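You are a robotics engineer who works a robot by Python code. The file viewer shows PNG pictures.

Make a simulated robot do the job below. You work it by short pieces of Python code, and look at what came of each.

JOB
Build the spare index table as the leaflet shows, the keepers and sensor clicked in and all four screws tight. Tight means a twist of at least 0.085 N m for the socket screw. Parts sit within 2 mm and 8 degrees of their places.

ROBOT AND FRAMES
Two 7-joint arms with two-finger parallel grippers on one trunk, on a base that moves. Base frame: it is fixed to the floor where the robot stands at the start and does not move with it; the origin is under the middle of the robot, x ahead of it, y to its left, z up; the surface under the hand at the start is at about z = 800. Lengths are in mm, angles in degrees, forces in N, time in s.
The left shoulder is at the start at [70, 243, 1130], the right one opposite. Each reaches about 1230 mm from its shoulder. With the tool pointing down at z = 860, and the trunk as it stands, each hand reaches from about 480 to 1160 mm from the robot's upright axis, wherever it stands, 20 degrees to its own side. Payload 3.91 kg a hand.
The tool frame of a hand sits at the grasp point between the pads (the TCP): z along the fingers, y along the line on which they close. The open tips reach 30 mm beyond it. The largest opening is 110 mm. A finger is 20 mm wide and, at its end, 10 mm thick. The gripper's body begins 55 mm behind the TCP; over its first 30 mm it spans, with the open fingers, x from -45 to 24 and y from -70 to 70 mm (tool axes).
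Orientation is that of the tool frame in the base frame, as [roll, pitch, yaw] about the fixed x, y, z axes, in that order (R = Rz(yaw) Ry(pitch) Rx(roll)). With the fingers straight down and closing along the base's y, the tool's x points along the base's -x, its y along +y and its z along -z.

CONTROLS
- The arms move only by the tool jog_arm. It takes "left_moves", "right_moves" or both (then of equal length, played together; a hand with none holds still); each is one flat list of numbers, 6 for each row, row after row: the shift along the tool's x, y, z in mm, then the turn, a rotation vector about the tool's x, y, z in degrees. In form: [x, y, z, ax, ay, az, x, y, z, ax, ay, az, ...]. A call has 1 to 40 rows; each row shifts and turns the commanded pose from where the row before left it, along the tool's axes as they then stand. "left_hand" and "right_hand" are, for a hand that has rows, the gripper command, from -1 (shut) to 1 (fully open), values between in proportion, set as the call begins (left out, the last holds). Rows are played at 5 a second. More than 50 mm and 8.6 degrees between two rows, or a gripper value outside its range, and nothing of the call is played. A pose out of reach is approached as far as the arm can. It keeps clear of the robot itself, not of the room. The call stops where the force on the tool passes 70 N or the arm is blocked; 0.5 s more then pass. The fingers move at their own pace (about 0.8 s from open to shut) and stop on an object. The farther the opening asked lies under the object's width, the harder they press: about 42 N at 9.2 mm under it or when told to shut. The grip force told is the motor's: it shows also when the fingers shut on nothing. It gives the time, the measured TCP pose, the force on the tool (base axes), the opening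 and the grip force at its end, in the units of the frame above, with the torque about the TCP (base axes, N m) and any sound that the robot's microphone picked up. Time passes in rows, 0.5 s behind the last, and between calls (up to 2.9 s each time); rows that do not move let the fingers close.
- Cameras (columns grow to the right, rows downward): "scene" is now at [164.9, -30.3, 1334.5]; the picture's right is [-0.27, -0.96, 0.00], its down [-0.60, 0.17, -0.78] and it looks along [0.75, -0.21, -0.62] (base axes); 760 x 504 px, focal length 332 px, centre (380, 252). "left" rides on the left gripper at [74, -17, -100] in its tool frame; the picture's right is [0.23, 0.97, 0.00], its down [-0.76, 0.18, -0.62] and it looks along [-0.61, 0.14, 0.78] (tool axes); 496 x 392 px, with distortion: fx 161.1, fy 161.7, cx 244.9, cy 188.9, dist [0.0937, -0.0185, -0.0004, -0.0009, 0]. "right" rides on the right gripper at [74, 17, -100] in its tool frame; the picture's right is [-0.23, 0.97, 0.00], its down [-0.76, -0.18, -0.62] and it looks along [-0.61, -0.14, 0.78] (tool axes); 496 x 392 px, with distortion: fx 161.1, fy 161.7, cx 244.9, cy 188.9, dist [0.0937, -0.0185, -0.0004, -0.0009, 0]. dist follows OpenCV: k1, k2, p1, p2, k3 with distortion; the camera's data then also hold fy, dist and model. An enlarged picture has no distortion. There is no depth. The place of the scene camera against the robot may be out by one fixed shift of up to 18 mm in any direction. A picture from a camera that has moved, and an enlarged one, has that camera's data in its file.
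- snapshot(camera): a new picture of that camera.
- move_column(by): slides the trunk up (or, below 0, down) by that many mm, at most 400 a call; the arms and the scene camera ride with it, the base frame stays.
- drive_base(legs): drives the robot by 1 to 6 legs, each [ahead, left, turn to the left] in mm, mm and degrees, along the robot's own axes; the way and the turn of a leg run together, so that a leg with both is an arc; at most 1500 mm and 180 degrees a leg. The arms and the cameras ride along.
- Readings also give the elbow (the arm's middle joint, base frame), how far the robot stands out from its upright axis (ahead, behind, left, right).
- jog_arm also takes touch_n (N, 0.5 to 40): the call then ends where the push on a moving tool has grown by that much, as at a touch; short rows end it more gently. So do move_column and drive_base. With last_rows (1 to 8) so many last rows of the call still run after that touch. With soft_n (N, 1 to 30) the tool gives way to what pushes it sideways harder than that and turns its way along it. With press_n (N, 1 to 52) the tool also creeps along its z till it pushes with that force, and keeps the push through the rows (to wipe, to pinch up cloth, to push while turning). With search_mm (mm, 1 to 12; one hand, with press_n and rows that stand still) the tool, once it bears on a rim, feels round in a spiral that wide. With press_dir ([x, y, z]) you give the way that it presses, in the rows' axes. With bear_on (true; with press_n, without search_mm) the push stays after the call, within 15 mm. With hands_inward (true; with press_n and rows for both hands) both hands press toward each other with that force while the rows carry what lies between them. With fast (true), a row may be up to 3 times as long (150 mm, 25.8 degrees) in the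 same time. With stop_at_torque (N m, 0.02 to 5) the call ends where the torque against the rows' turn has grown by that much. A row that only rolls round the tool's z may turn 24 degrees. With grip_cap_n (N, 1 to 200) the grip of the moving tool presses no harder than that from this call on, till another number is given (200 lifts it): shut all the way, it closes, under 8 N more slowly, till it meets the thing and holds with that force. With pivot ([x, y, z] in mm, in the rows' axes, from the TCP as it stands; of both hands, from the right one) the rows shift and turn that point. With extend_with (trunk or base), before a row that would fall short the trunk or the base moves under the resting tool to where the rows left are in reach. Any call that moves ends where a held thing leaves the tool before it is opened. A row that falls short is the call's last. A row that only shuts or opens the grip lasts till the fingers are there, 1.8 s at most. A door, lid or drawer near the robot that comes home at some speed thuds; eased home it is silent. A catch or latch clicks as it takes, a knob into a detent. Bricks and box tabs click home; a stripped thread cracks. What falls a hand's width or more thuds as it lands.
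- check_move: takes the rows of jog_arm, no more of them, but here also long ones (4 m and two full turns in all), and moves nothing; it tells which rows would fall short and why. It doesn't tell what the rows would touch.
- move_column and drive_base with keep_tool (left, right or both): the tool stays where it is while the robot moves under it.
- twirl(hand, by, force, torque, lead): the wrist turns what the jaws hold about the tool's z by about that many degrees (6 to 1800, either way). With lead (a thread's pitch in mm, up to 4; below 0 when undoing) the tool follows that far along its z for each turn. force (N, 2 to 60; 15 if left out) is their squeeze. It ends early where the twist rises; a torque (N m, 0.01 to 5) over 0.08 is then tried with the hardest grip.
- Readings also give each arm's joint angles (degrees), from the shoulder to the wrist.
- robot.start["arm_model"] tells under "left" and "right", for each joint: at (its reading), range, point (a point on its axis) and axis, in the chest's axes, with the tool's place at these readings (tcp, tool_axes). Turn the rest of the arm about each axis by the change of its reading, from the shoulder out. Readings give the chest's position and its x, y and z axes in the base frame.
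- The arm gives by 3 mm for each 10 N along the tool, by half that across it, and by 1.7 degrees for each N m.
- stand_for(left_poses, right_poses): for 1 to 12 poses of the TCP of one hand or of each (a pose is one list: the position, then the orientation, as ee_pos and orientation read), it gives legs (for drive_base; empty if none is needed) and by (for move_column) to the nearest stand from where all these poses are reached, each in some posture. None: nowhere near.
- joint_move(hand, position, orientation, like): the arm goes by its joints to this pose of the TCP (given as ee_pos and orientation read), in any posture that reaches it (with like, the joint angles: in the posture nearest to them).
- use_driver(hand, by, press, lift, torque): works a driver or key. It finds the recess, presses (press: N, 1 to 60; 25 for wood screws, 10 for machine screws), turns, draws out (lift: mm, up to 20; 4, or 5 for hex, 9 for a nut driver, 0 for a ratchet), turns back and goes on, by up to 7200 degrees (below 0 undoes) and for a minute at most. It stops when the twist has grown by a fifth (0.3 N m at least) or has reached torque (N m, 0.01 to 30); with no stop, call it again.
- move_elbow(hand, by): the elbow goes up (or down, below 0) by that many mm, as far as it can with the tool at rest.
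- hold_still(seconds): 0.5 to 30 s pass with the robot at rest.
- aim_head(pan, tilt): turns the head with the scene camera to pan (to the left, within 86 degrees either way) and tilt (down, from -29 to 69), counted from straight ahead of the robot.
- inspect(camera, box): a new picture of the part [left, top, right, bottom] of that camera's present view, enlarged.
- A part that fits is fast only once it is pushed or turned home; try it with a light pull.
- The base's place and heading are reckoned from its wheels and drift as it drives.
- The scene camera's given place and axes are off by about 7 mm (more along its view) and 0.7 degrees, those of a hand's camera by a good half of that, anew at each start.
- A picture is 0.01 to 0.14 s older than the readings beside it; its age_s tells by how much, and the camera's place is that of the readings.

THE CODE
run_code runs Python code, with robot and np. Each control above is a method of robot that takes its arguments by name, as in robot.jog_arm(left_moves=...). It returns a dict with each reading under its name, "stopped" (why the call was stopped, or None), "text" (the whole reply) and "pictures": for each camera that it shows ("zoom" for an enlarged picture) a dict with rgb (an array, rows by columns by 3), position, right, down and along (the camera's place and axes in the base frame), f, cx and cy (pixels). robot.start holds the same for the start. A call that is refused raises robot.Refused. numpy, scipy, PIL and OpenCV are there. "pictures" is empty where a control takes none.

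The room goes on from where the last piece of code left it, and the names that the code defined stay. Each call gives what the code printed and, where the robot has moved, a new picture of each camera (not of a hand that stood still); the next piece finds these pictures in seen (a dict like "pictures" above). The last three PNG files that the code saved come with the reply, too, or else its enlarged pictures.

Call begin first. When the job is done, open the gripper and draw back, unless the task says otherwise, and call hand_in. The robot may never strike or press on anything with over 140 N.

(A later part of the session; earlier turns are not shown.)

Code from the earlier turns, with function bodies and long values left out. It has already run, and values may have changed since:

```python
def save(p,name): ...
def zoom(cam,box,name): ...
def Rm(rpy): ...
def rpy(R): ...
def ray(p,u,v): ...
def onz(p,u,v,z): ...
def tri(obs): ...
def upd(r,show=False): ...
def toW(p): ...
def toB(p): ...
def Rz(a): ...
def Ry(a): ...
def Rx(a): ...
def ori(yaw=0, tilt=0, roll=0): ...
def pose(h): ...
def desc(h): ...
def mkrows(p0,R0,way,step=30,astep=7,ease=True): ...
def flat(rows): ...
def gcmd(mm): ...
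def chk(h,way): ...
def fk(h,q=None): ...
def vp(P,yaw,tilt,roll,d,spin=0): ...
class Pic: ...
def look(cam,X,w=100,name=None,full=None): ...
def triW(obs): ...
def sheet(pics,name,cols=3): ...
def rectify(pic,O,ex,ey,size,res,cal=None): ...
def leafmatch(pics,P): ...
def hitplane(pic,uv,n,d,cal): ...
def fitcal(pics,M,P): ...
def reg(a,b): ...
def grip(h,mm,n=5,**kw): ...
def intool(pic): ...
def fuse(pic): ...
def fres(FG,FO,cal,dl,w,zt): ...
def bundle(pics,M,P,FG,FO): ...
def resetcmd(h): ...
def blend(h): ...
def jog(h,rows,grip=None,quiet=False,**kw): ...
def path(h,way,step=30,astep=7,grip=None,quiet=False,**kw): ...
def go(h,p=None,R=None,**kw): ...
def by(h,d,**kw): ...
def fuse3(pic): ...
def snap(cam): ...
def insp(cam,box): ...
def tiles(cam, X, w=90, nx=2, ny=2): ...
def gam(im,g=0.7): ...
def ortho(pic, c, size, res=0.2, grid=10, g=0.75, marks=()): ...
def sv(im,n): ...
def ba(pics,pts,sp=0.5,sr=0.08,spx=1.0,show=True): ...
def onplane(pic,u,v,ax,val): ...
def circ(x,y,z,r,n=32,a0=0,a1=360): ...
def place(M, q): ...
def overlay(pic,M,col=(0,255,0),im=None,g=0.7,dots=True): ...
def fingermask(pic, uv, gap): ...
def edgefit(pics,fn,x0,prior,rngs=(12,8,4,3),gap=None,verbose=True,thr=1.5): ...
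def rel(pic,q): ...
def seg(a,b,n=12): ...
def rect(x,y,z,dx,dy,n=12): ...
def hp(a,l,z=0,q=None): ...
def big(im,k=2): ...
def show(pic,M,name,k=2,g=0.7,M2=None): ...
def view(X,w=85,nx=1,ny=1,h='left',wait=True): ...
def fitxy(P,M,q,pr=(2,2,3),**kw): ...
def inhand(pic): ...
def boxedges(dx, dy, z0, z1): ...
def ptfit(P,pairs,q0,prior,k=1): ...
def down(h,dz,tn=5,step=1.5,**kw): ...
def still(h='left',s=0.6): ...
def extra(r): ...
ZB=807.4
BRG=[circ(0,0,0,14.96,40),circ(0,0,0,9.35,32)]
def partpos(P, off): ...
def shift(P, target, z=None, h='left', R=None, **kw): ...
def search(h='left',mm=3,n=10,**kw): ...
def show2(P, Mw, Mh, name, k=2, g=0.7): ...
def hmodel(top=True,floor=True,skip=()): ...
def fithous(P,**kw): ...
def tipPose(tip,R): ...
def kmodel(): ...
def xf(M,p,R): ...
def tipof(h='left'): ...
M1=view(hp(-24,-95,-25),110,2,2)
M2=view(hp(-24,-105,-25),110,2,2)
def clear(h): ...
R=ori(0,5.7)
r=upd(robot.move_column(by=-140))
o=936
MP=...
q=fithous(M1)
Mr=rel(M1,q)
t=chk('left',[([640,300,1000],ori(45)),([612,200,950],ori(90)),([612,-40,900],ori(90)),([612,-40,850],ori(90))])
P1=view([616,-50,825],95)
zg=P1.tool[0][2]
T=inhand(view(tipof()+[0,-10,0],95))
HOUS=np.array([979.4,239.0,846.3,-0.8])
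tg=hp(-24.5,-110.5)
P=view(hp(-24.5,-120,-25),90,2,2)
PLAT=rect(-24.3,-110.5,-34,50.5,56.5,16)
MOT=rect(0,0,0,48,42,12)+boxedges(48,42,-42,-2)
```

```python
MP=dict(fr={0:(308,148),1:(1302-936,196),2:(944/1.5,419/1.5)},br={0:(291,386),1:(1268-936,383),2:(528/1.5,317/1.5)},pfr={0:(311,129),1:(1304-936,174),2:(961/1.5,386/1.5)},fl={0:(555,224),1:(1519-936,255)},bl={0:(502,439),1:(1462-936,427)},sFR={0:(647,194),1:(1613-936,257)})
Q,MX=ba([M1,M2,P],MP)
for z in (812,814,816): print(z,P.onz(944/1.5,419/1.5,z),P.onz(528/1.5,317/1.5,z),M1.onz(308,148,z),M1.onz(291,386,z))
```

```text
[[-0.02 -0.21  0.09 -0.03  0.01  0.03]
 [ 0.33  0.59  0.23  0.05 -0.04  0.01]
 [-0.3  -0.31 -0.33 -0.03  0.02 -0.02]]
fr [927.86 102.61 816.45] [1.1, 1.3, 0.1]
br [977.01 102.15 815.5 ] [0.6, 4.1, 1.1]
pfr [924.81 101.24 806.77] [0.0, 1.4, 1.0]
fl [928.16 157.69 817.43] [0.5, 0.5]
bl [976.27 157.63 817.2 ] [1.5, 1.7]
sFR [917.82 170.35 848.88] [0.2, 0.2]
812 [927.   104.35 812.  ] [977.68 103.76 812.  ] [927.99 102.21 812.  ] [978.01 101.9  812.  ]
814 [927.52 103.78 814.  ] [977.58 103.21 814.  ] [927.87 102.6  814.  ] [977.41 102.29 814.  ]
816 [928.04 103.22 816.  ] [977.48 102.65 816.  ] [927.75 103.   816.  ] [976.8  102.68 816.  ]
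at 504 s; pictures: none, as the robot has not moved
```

```python
shift(P,[952.9,130.0],870,step=4,touch_n=4)
P=view(hp(-24.5,-130,-25),75);print(P.tool[0])
sheet([ortho(P,[953,115,816.3],(40,70),0.08,grid=5),ortho(P,[953,115,P.tool[0][2]-50+2],(40,70),0.08,grid=5)],'a.png')
```

```text
left p=[952.57 128.4  869.  ] yaw=89.10 tilt=-0.10 roll=0.00 gap=41.5 gf=42.6 F=[ 0.71 -0.13 -4.1 ] T=[ 0.04 -0.02  0.  ]
[952.74 129.22 869.49]
at 506 s; pictures: scene, left, a.png
```

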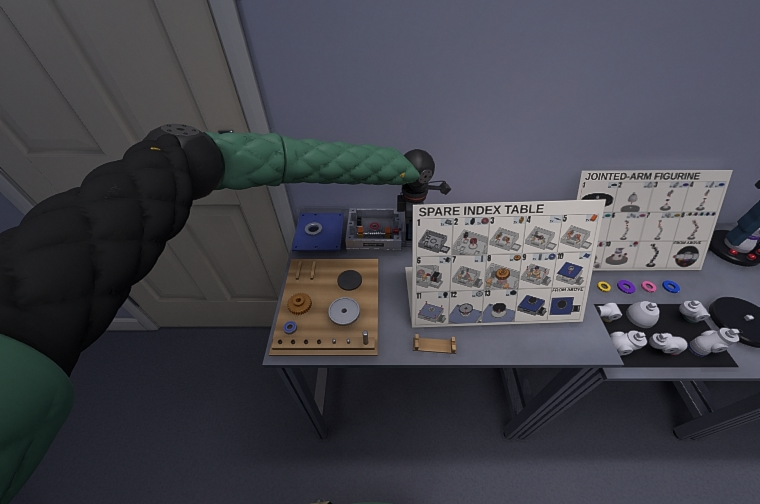

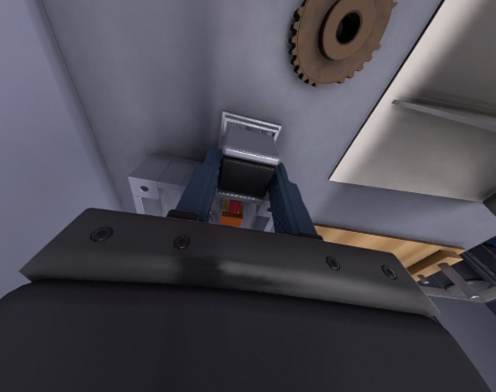

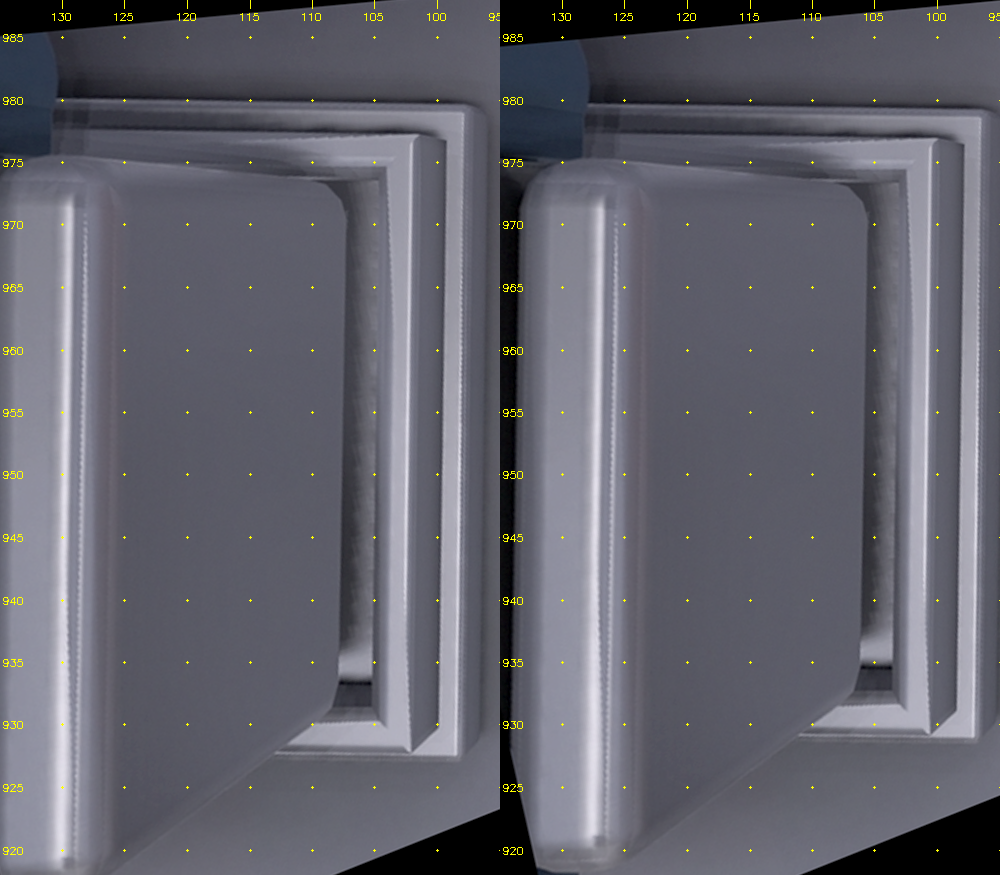

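```python
r=down('left',17,6,1);still()
P=view(hp(-24.5,-100,-15),100,1,2);print(P.tool[0],'bottom',P.tool[0][2]-(zg-800));sv(gam(P.rgb),'a.png')
```

```text
>> stopped in row 16 (left hand): the force on the tool changed by as much as was asked; the commanded pose now lies on the row's line, as far along as the tool got | 
left p=[952.33 128.95 856.5 ] yaw=89.10 tilt=-0.00 roll=0.00 gap=41.5 gf=42.1 F=[-0.1  -1.02 -3.  ] T=[ 0.02 -0.01  0.03]
left p=[952.19 129.   856.5 ] yaw=89.10 tilt=-0.10 roll=0.00 gap=41.5 gf=41.7 F=[ 0.09  0.8  -3.6 ] T=[-0.02  0.    0.01] 
[952.31 129.03 857.73] bottom 807.6872365461624
at 511 s; pictures: scene, left, a.png
```

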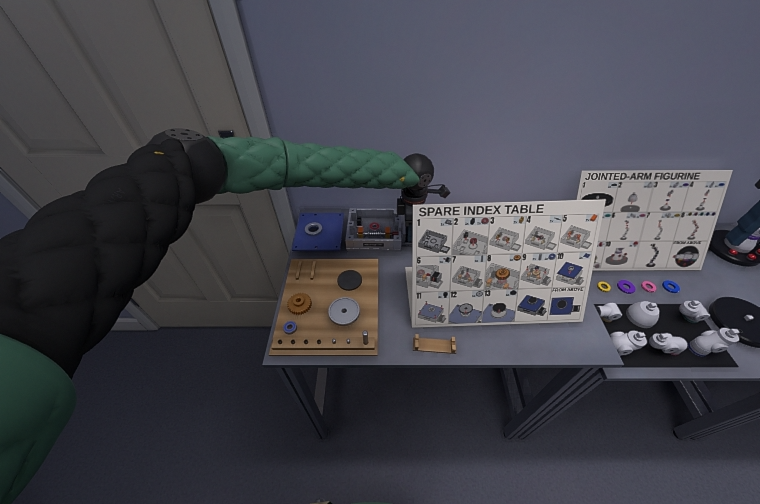

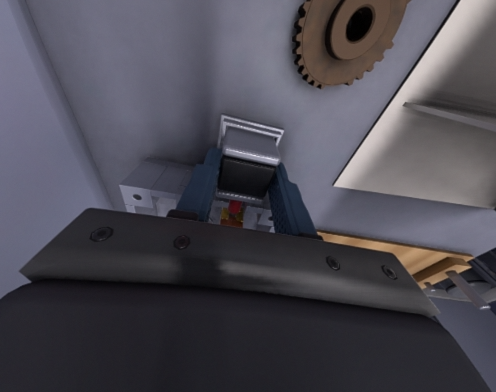

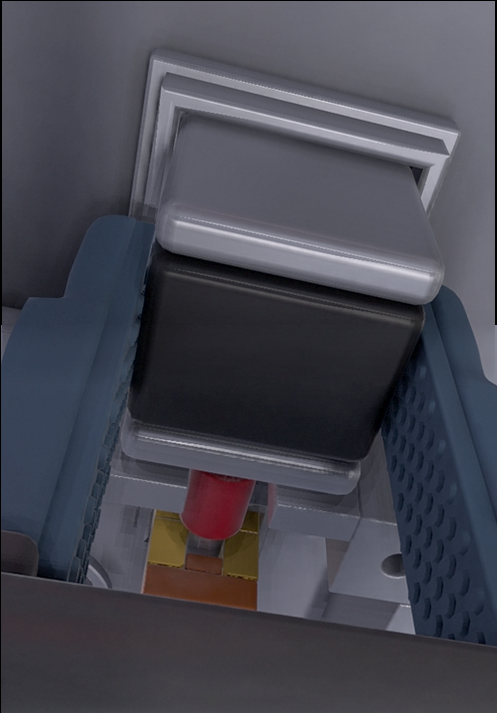

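```python
r=down('left',2,6,1,quiet=True)
grip('left',52,n=5)
by('left',[0,0,55],step=12)
path('left',[([965,200,935],ori(45)),([975,205,930],ori(0))],grip=1)
P=view(hp(-15,-50,-15),125,2,2);q=fithous(P);sv(ortho(rel(P,q),[-10,-50,-18],(190,110),0.14,grid=10),'a.png')
path('left',[([880,300,950],ori(0)),([640,280,950],ori(0)),([611,253.2,912],ori(0))],grip=gcmd(24))
P=view([611,253,845],70);print(P.tool[0])
sheet([ortho(P,[611,253,862.5],(30,40),0.06,grid=5),ortho(P,[611,253,819.5],(30,40),0.06,grid=5),big(gam(P.rgb),1.7)],'b.png')
```

```text
left p=[952.06 129.05 856.7 ] yaw=89.10 tilt=-0.00 roll=0.00 gap=51.8 gf=0.0 F=[ 1.25 -0.11  0.3 ] T=[0.04 0.01 0.  ]
left p=[950.82 130.15 910.7 ] yaw=89.10 tilt=-0.00 roll=0.00 gap=51.8 gf=0.0 F=[0.18 0.08 0.3 ] T=[ 0.01 -0.03  0.  ]
left p=[975.86 205.47 930.8 ] yaw=-0.20 tilt=-0.30 roll=-0.10 gap=109.9 gf=0.0 F=[0.35 0.7  0.1 ] T=[-0.    0.01  0.03]
fit [979.43 238.86 845.17  -0.69] n 70 of 96 med|r| 0.40 in1px 0.90
left p=[610.39 253.69 911.7 ] yaw=-0.30 tilt=-0.10 roll=0.20 gap=23.6 gf=0.1 F=[ 0.48 -0.34  0.8 ] T=[ 0.01  0.02 -0.02]
[610.63 253.33 912.03]
at 524 s; pictures: scene, left, a.png
```

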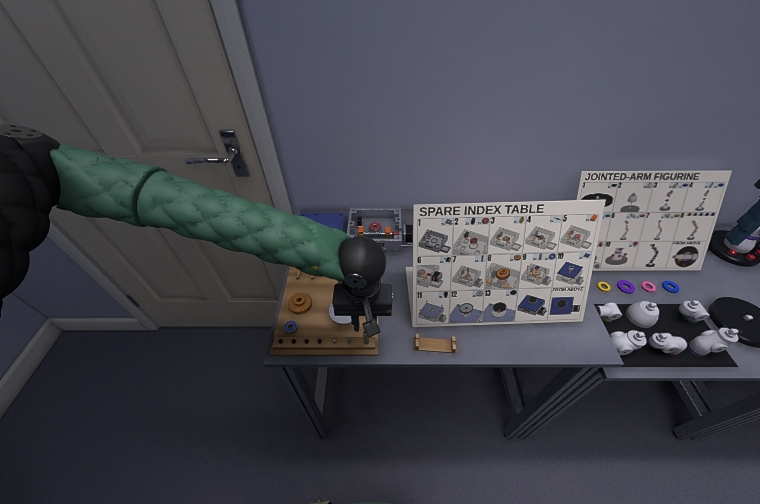

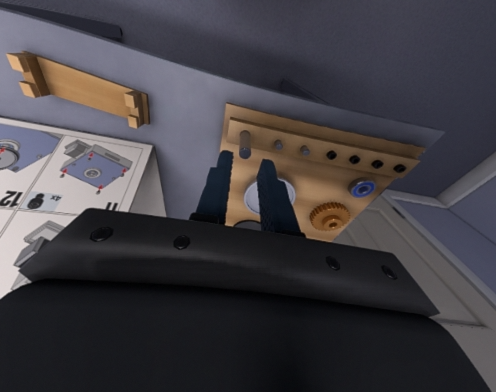

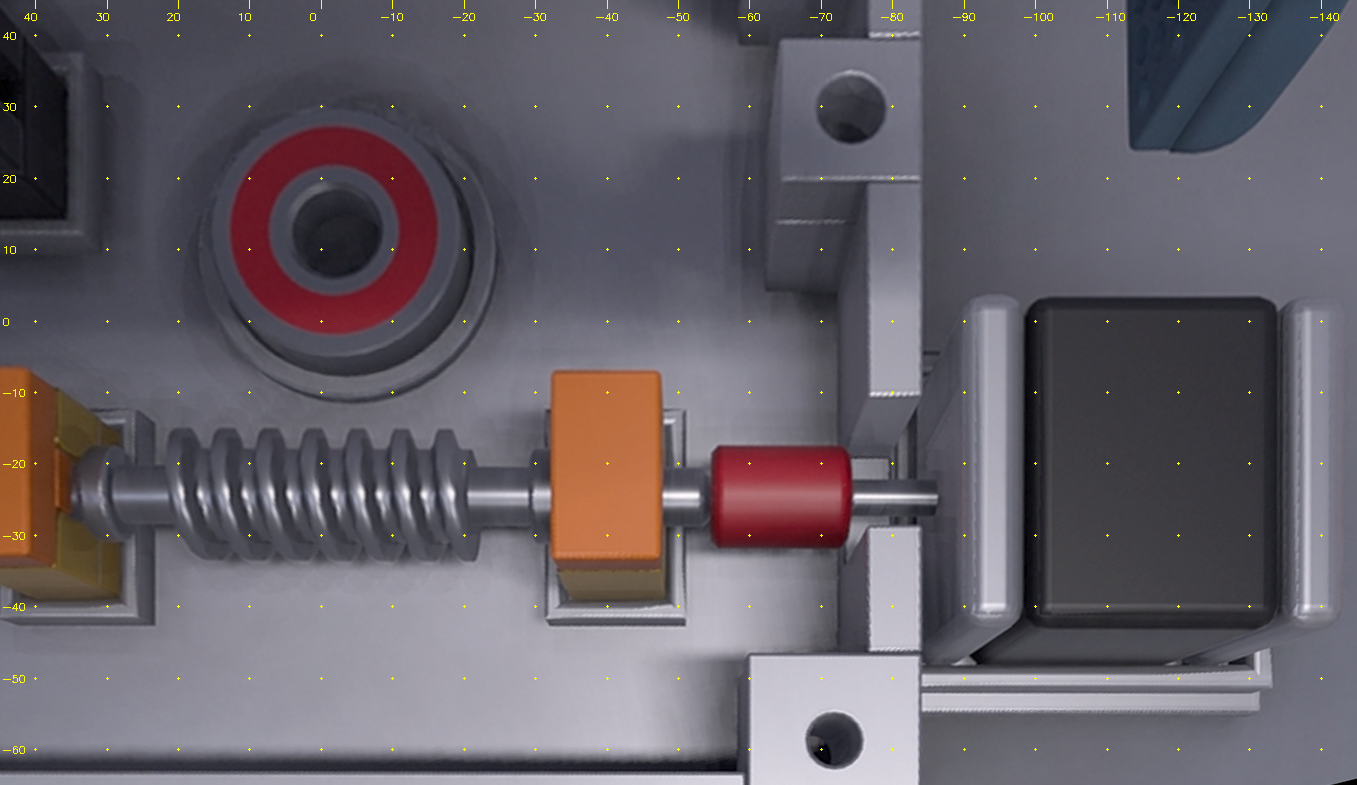

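View /workdir/runs/start0/b.png

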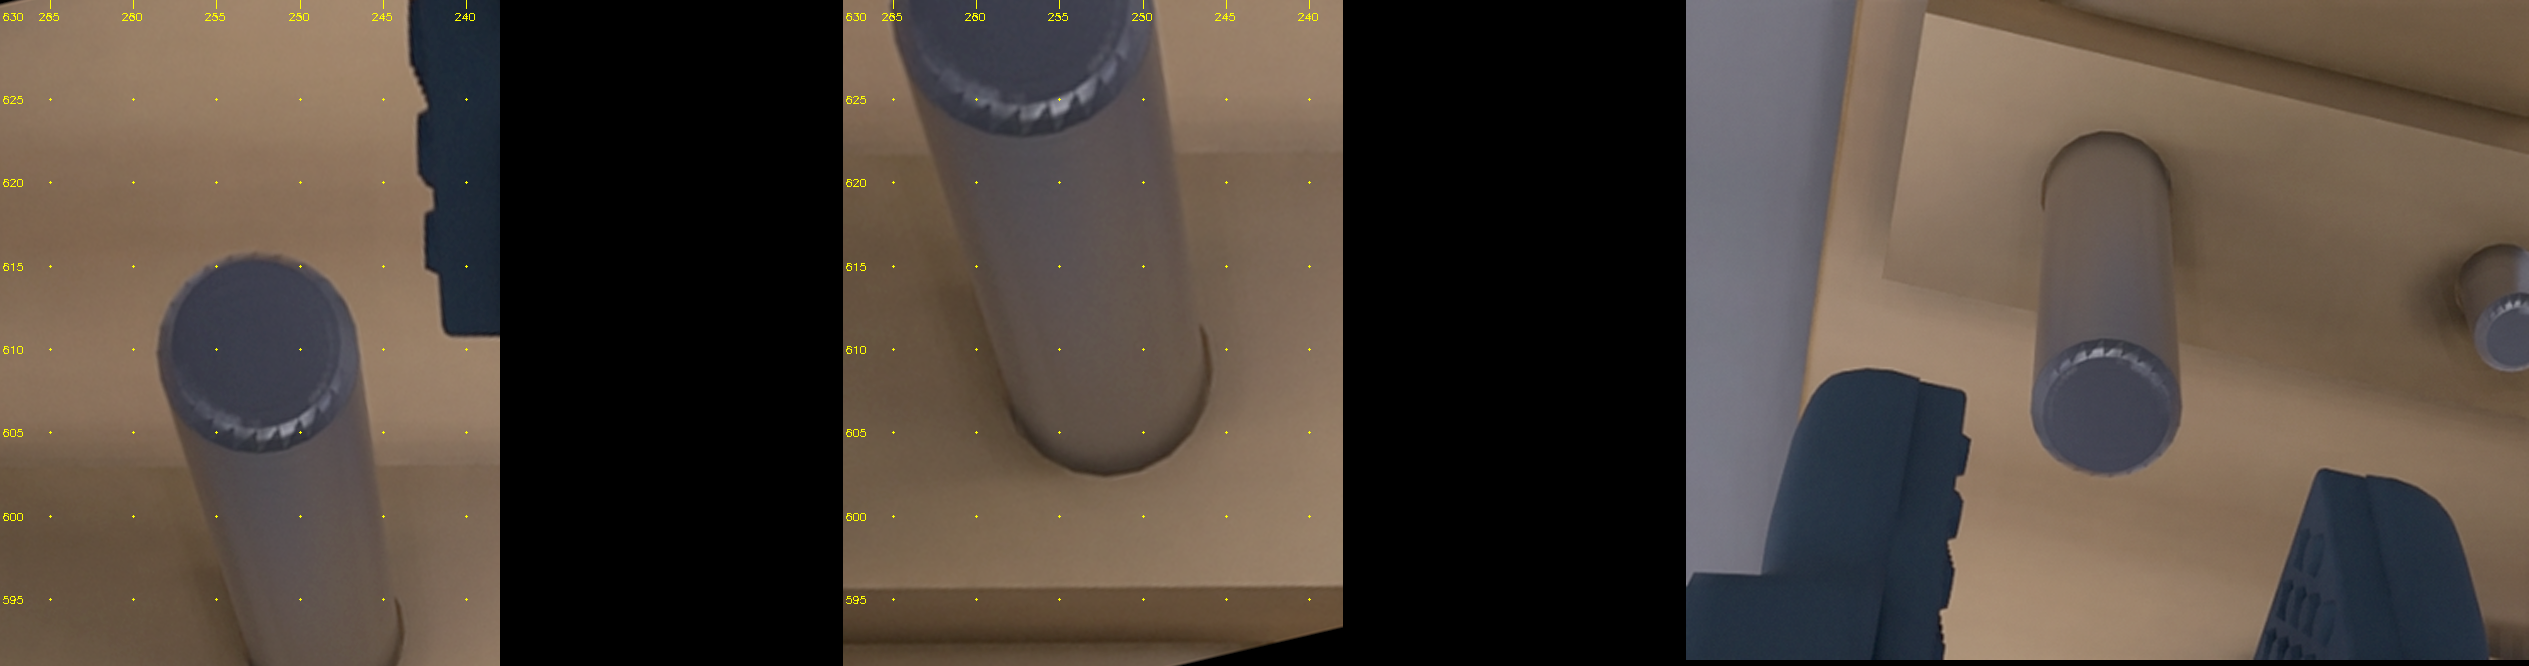

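```python
shift(P,[608.9,252.3],875,step=6,touch_n=5)
grip('left',0,n=8)
P1=view([609,252,840],70);zg=P1.tool[0][2];print(P1.tool[0])
by('left',[0,0,18],step=3,touch_n=8);by('left',[0,0,50],step=12)
tg=np.array([995.0,238.6])
path('left',[([700,290,955],ori(0)),([900,280,950],ori(0)),([tg[0],tg[1],940],ori(0)),([tg[0],tg[1],897],ori(0))],step=25)
P=view([992,238,835],70);print(P.tool[0])
b=edgefit(P,lambda x:place(BRG,[x[0],x[1],821.3,0]),tg,[2,2],rngs=(10,5,3,2))
bz=ZB-zg
def cyl(r,z0,z1): return [circ(0,0,z0,r,24),circ(0,0,z1,r,24)]
show2(P,place(BRG,[*b,821.3,0]),cyl(6,bz+1,864-zg),'a.png');
```

```text
left p=[609.48 251.76 873.8 ] yaw=-0.30 tilt=-0.10 roll=0.10 gap=23.6 gf=0.0 F=[ 0.1  -0.72 -0.2 ] T=[ 0.   -0.01 -0.02]
left p=[608.91 252.82 874.8 ] yaw=-0.30 tilt=-0.20 roll=0.20 gap=10.6 gf=42.3 F=[0.29 0.34 0.7 ] T=[ 0.02  0.01 -0.03]
[609.39 252.51 875.1 ]
left p=[609.39 253.47 892.5 ] yaw=-0.30 tilt=-0.20 roll=0.20 gap=10.6 gf=42.0 F=[-0.11 -0.49  0.  ] T=[ 0.03 -0.01  0.01]
left p=[609.4  253.69 941.7 ] yaw=-0.30 tilt=-0.20 roll=0.20 gap=10.6 gf=42.2 F=[-0.11  0.5  -0.4 ] T=[-0.02  0.    0.01]
left p=[995.55 239.83 895.3 ] yaw=0.30 tilt=0.20 roll=-0.30 gap=10.6 gf=41.5 F=[ 0.13 -0.05 -0.6 ] T=[-0.    0.01 -0.01]
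[995.16 239.23 896.62]
fit [994.43 238.11] n 55 of 72 med|r| 0.32 in1px 1.00
at 537 s; pictures: scene, left, a.png
```

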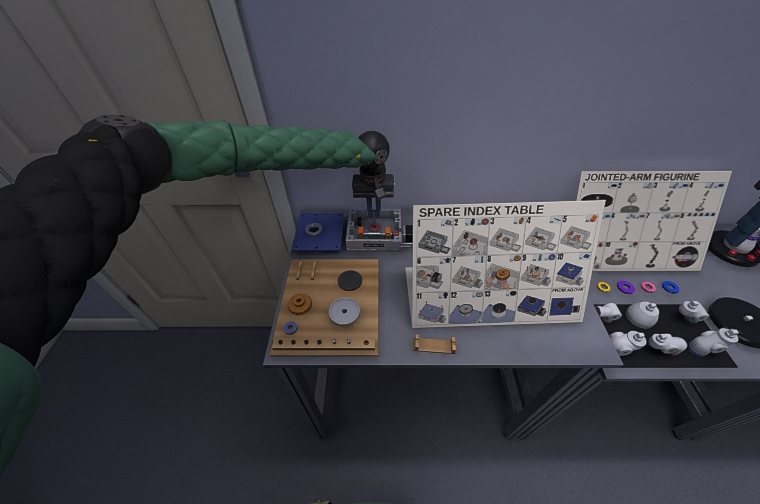

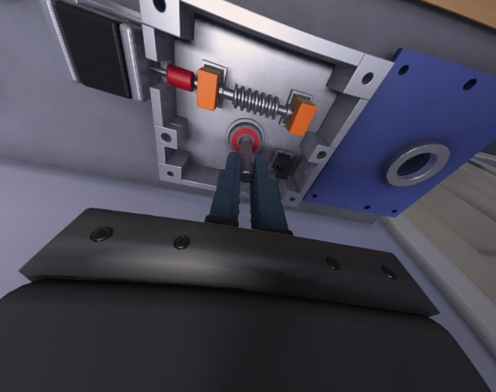

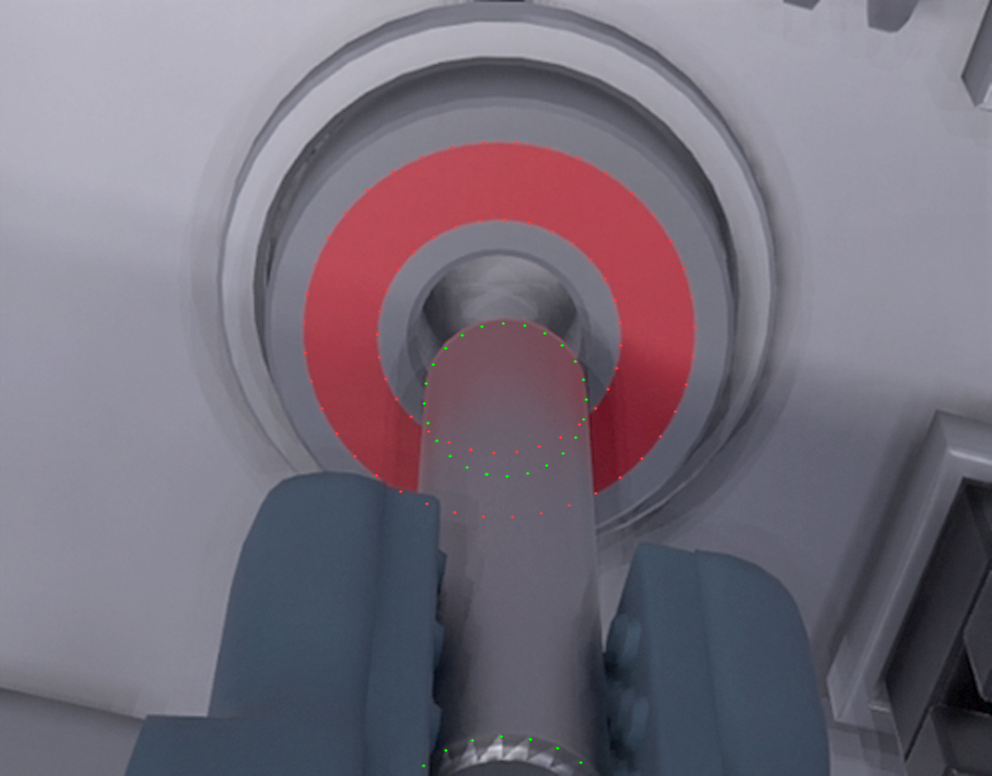

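```python
def align(P,off,target,z=None,**kw):
    d=np.array(target[:2],float)-partpos(P,off)[:2];print('align by',d)
    return shift(P,P.tool[0][:2]+d,z,**kw)
align(P,[-0.3,0,bz],b-[0.3,0],892)
r=down('left',17,5,1);still()
P=view([992,238,830],70);print(P.tool[0],'bottom',P.tool[0][2]+bz);sv(big(gam(P.rgb)),'a.png')
```

```text
align by [-0.96 -0.78]
left p=[993.96 239.46 891.5 ] yaw=0.30 tilt=0.20 roll=-0.30 gap=10.6 gf=42.0 F=[0.21 0.53 0.5 ] T=[0.   0.02 0.01]
  >> stopped in row 17 (left hand): the force on the tool changed by as much as was asked; the commanded pose now lies on the row's line, as far along as the tool got | 
left p=[995.98 240.34 878.9 ] yaw=0.30 tilt=0.10 roll=-0.30 gap=10.6 gf=41.8 F=[0.23 0.21 0.7 ] T=[-0.02 -0.01  0.02]
left p=[995.85 240.39 878.9 ] yaw=0.30 tilt=0.20 roll=-0.30 gap=10.6 gf=41.6 F=[ 0.29 -0.42 -0.6 ] T=[-0.03  0.03  0.03] 
[995.12 239.43 878.91] bottom 811.2063805954048
at 543 s; pictures: scene, left, a.png
```

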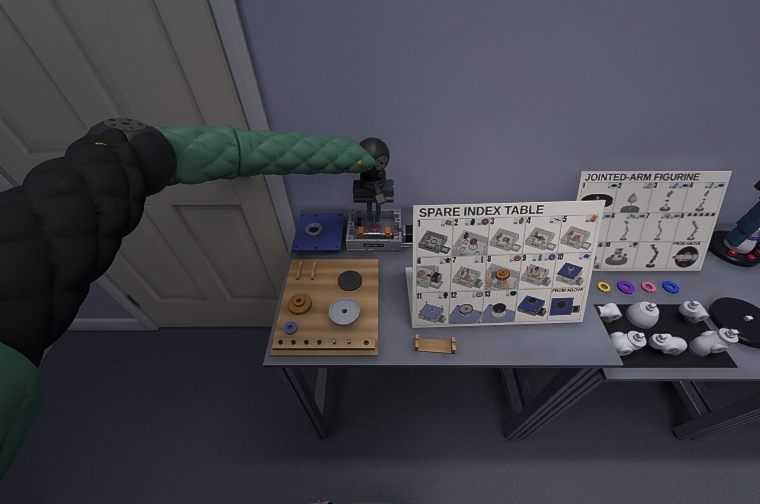

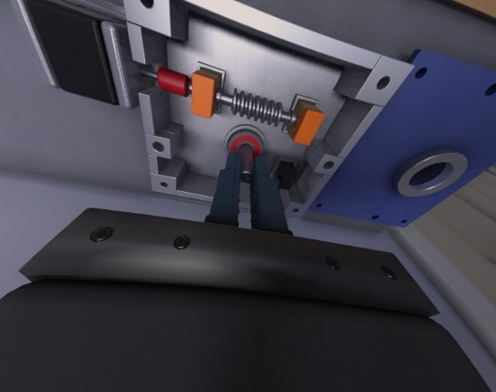

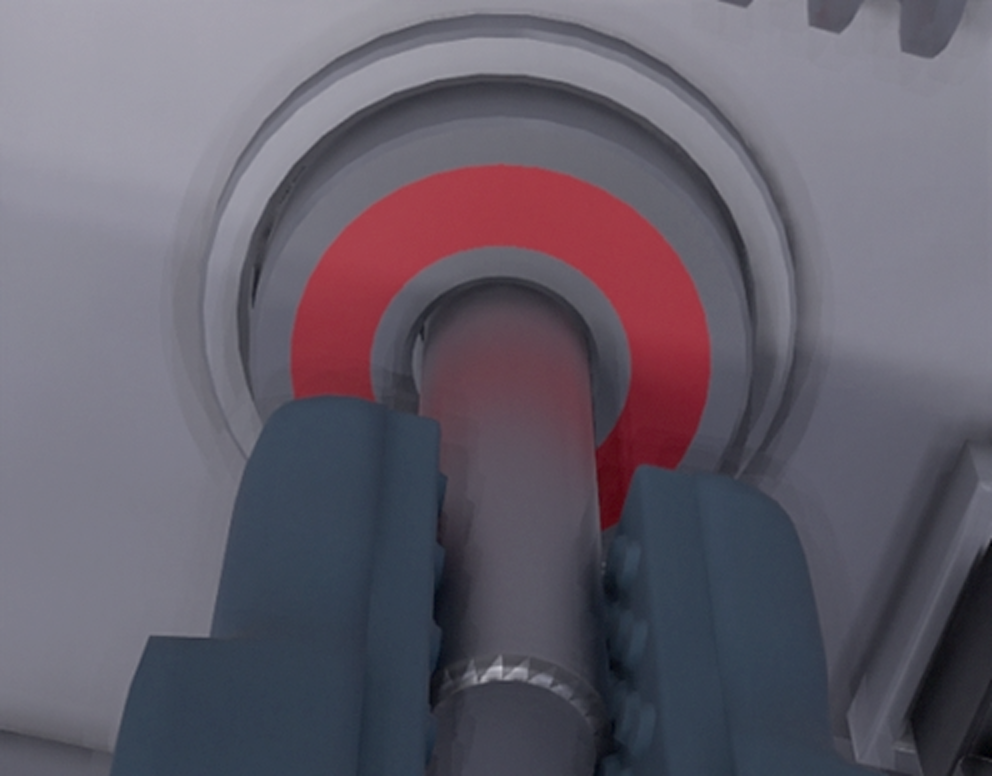

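```python
grip('left',22,n=5)
by('left',[0,0,42],step=10)
Ps=view([995,238,850],75);print(Ps.tool[0])
a=ortho(Ps,[995,238.5,869],(30,30),0.06,grid=5)
path('left',[([900,320,935],ori(0)),([717,424.5,915],ori(0)),([717,424.5,880],ori(0))],grip=gcmd(44))
P=view([714,424.5,822],100,1,1);print(P.tool[0])
sheet([a,ortho(P,[717,424.5,831.4],(40,40),0.06,grid=5)],'a.png');sv(big(gam(P.rgb)),'b.png')
```

```text
left p=[993.72 240.01 878.2 ] yaw=0.30 tilt=0.10 roll=-0.20 gap=22.5 gf=0.2 F=[0.09 0.04 0.4 ] T=[-0.01 -0.    0.01]
left p=[996.3  239.61 921.1 ] yaw=0.30 tilt=0.10 roll=-0.30 gap=22.5 gf=0.1 F=[ 0.38 -0.38  1.  ] T=[-0.01 -0.06  0.  ]
[995.86 239.08 920.86]
left p=[715.68 425.07 880.  ] yaw=-0.20 tilt=-0.00 roll=0.10 gap=44.6 gf=0.0 F=[-0.41 -1.05 -0.3 ] T=[ 0.01 -0.01  0.  ]
[716.   424.51 880.06]
at 551 s; pictures: scene, left, a.png, b.png
```

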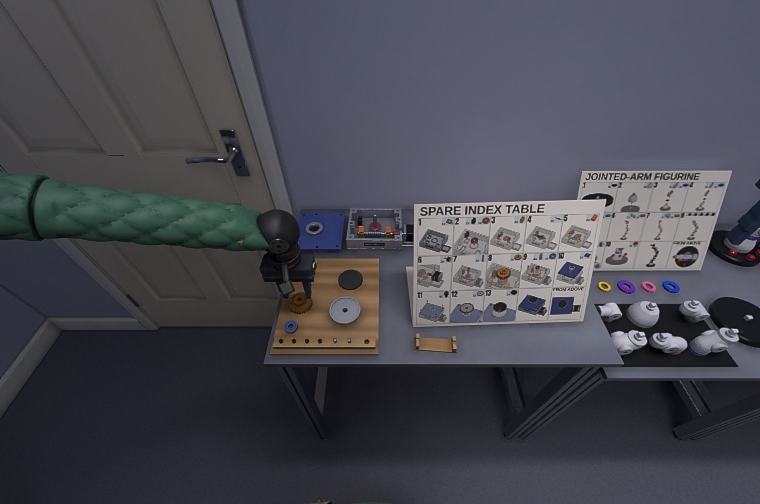

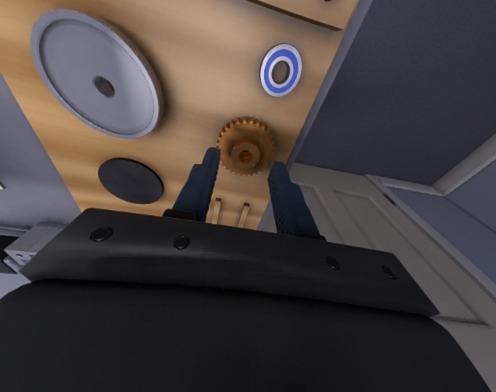

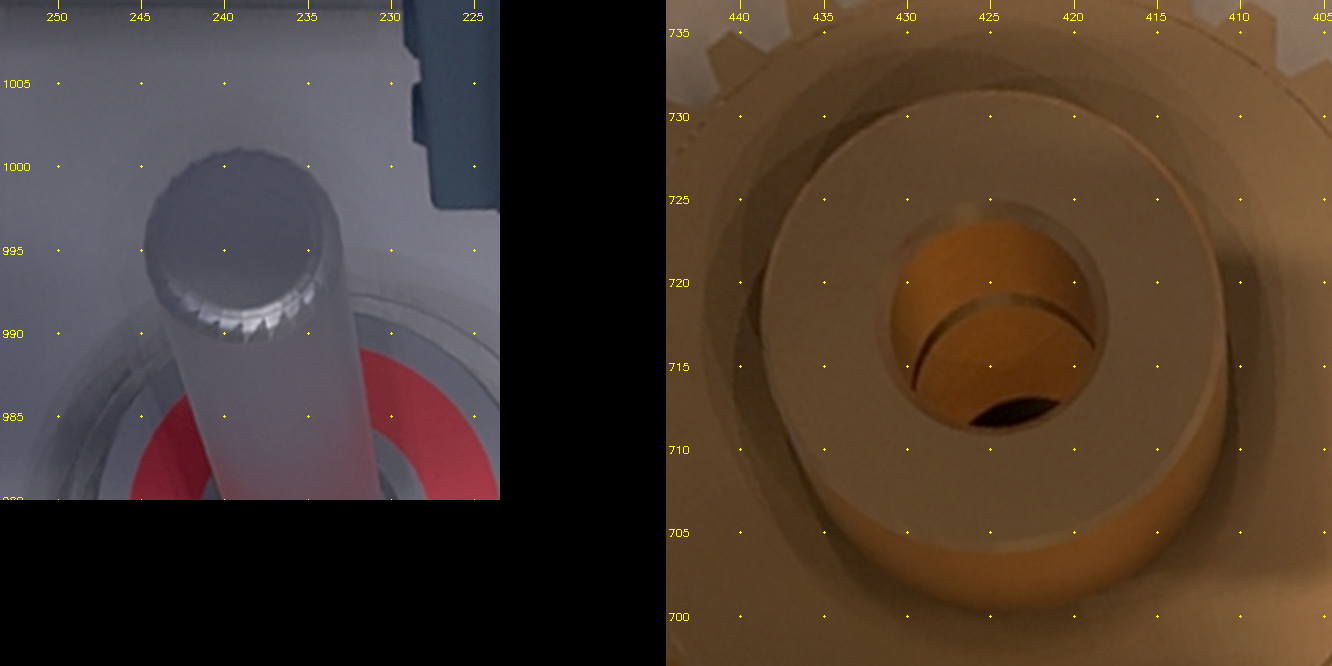

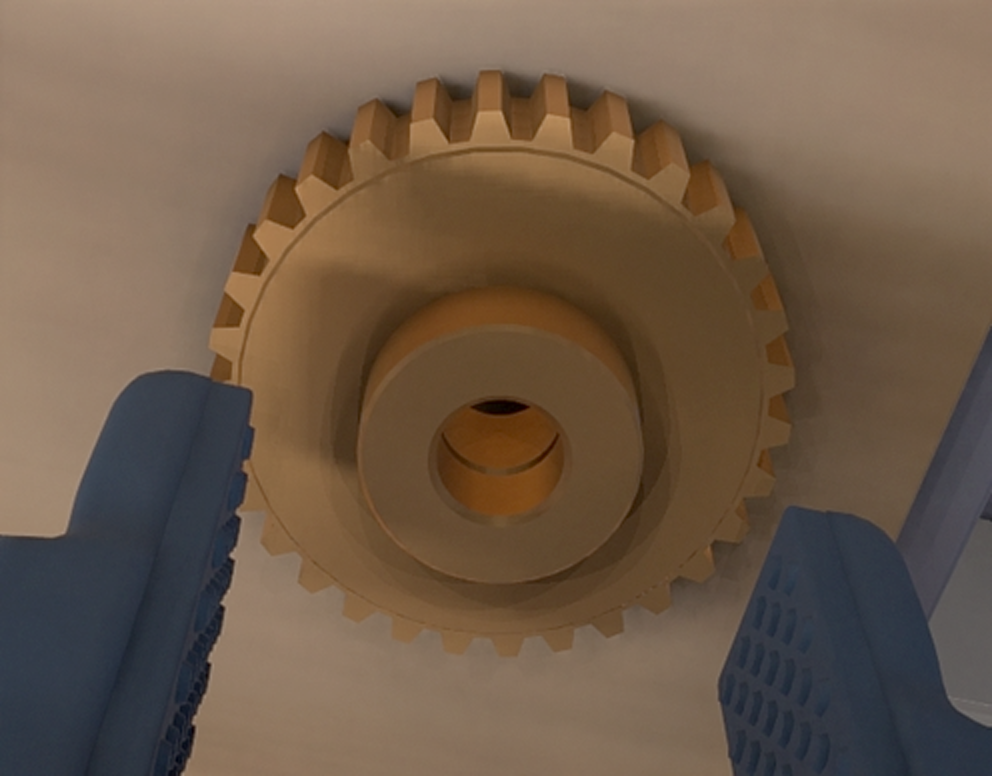

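```python
shift(P,[717.7,424.8],858,step=8)
down('left',10,3,1);Pt=view([714,424.5,822],100);print('touch',Pt.tool[0]);zt=Pt.tool[0][2]
by('left',[0,0,1.6])
grip('left',0,n=8)
P1=view([714,424.5,822],100);zg=P1.tool[0][2];print(P1.tool[0])
by('left',[0,0,70],step=12)
T=inhand(view(tipof()+[-3,0,3],100))
bz=ZB-zg
sheet([ortho(T,[0,0,831.4-zg],(40,40),0.06,grid=5),ortho(T,[0,0,zt-30-zg],(70,70),0.1,grid=5)],'a.png')
```

```text
left p=[716.86 424.61 859.  ] yaw=-0.20 tilt=-0.00 roll=0.10 gap=44.6 gf=0.1 F=[ 0.35 -1.05  0.5 ] T=[ 0.   -0.01  0.03]
  >> stopped in row 10 (left hand): the force on the tool changed by as much as was asked; the commanded pose now lies on the row's line, as far along as the tool got | 
left p=[716.31 425.13 850.5 ] yaw=-0.20 tilt=-0.00 roll=0.10 gap=44.6 gf=0.6 F=[ 0.13 -1.04  0.6 ] T=[-0.01  0.02 -0.03]
touch [717.08 424.89 851.44]
left p=[717.55 425.78 852.2 ] yaw=-0.20 tilt=-0.00 roll=0.10 gap=44.6 gf=0.2 F=[ 0.26 -0.1   0.7 ] T=[ 0.   -0.01  0.  ]
left p=[717.43 426.06 853.7 ] yaw=-0.20 tilt=-0.10 roll=0.20 gap=27.3 gf=42.0 F=[-0.26  0.1   0.6 ] T=[-0.04 -0.02 -0.01]
[717.1  425.62 854.07]
left p=[716.24 423.79 922.9 ] yaw=-0.20 tilt=-0.10 roll=0.20 gap=27.3 gf=42.1 F=[-1.19 -0.52 -3.4 ] T=[ 0.04 -0.01  0.02]
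at 560 s; pictures: scene, left, a.png
```

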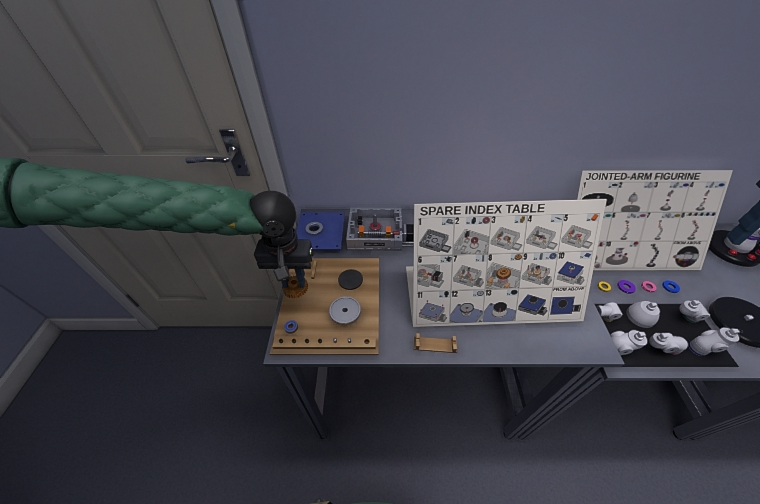

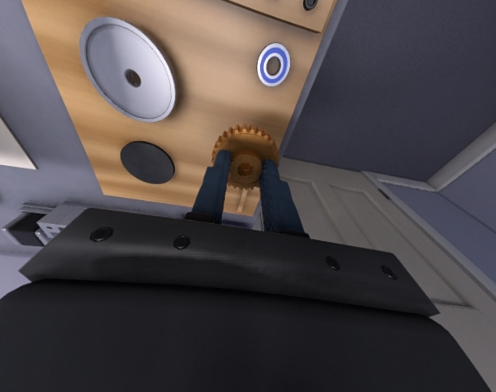

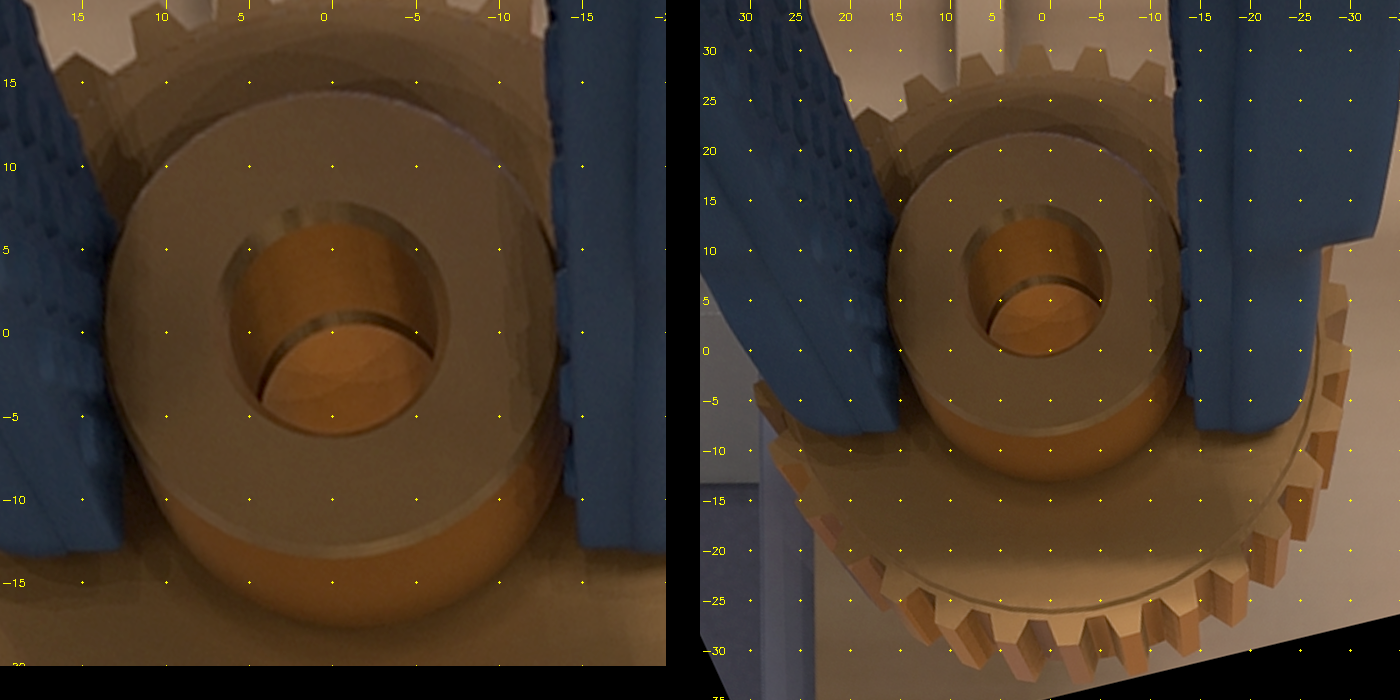

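```python
path('left',[([900,320,945],ori(0)),([994.5,239,945],ori(0)),([994.5,239,920],ori(0))],step=22)
P=view(hp(-15,0,-5),125,2,2);q=fithous(P);print(P.tool[0],hp(15.5,0,0,q))
show2(P,place(hmodel(floor=False),q)+place(cyl(6,-25,23),[*hp(15.5,0,0,q),0]),place(cyl(6,bz,bz+24),[0.8,-0.1,0,0]),'a.png',k=1.5);
```

```text
left p=[996.23 240.01 920.9 ] yaw=-0.20 tilt=-0.10 roll=0.20 gap=27.3 gf=42.0 F=[ 0.92 -0.36 -3.  ] T=[-0.01 -0.01  0.01]
fit [979.02 238.63 845.32  -0.76] n 64 of 96 med|r| 0.31 in1px 0.91
[995.36 239.16 920.72] [994.52 238.43 845.32]
at 565 s; pictures: scene, left, a.png
```

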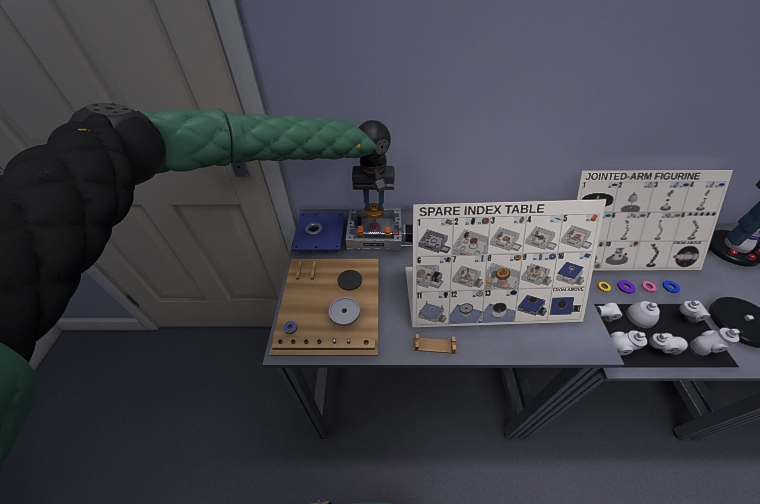

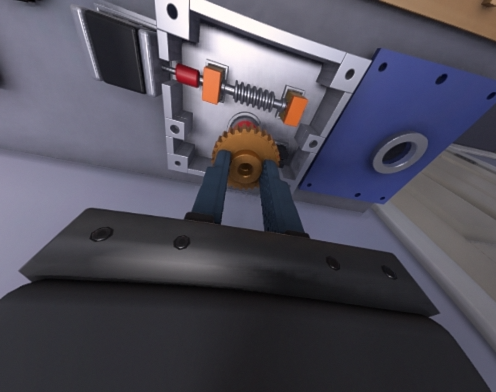

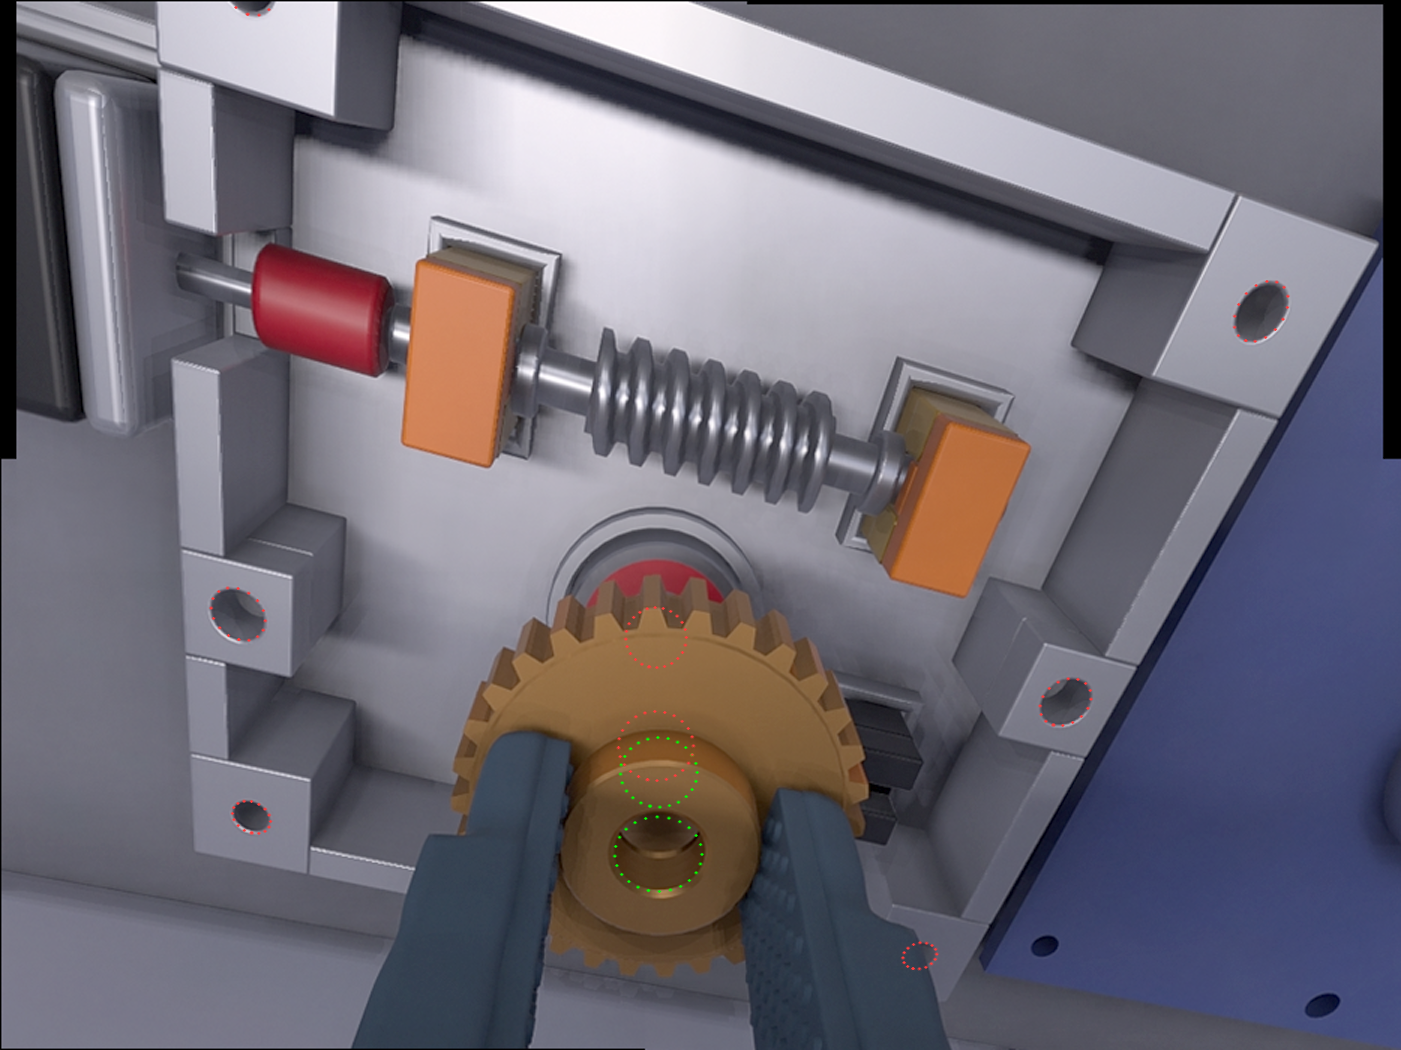

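```python
align(P,[0.8,-0.1,bz],[994.4,238.5],918.5)
r=down('left',12,4,1);still()
P=view([992,238,880],90);print(P.tool[0],'bottom',P.tool[0][2]+bz);sv(big(gam(P.rgb)),'a.png')
```

```text
align by [-1.65 -0.76]
left p=[994.19 237.7  917.8 ] yaw=-0.20 tilt=-0.10 roll=0.20 gap=27.3 gf=42.1 F=[-0.26 -0.66 -3.6 ] T=[ 0.   -0.03 -0.03]
left p=[994.95 237.71 905.5 ] yaw=-0.10 tilt=-0.20 roll=0.40 gap=27.3 gf=41.6 F=[-1.21  0.78 -3.1 ] T=[-0.01 -0.    0.  ]
left p=[994.91 237.8  905.5 ] yaw=-0.10 tilt=-0.20 roll=0.30 gap=27.3 gf=41.8 F=[-0.13  0.05 -3.3 ] T=[-0.01  0.01  0.01] 
[993.85 238.   905.98] bottom 859.3133116483042
at 570 s; pictures: scene, left, a.png
```

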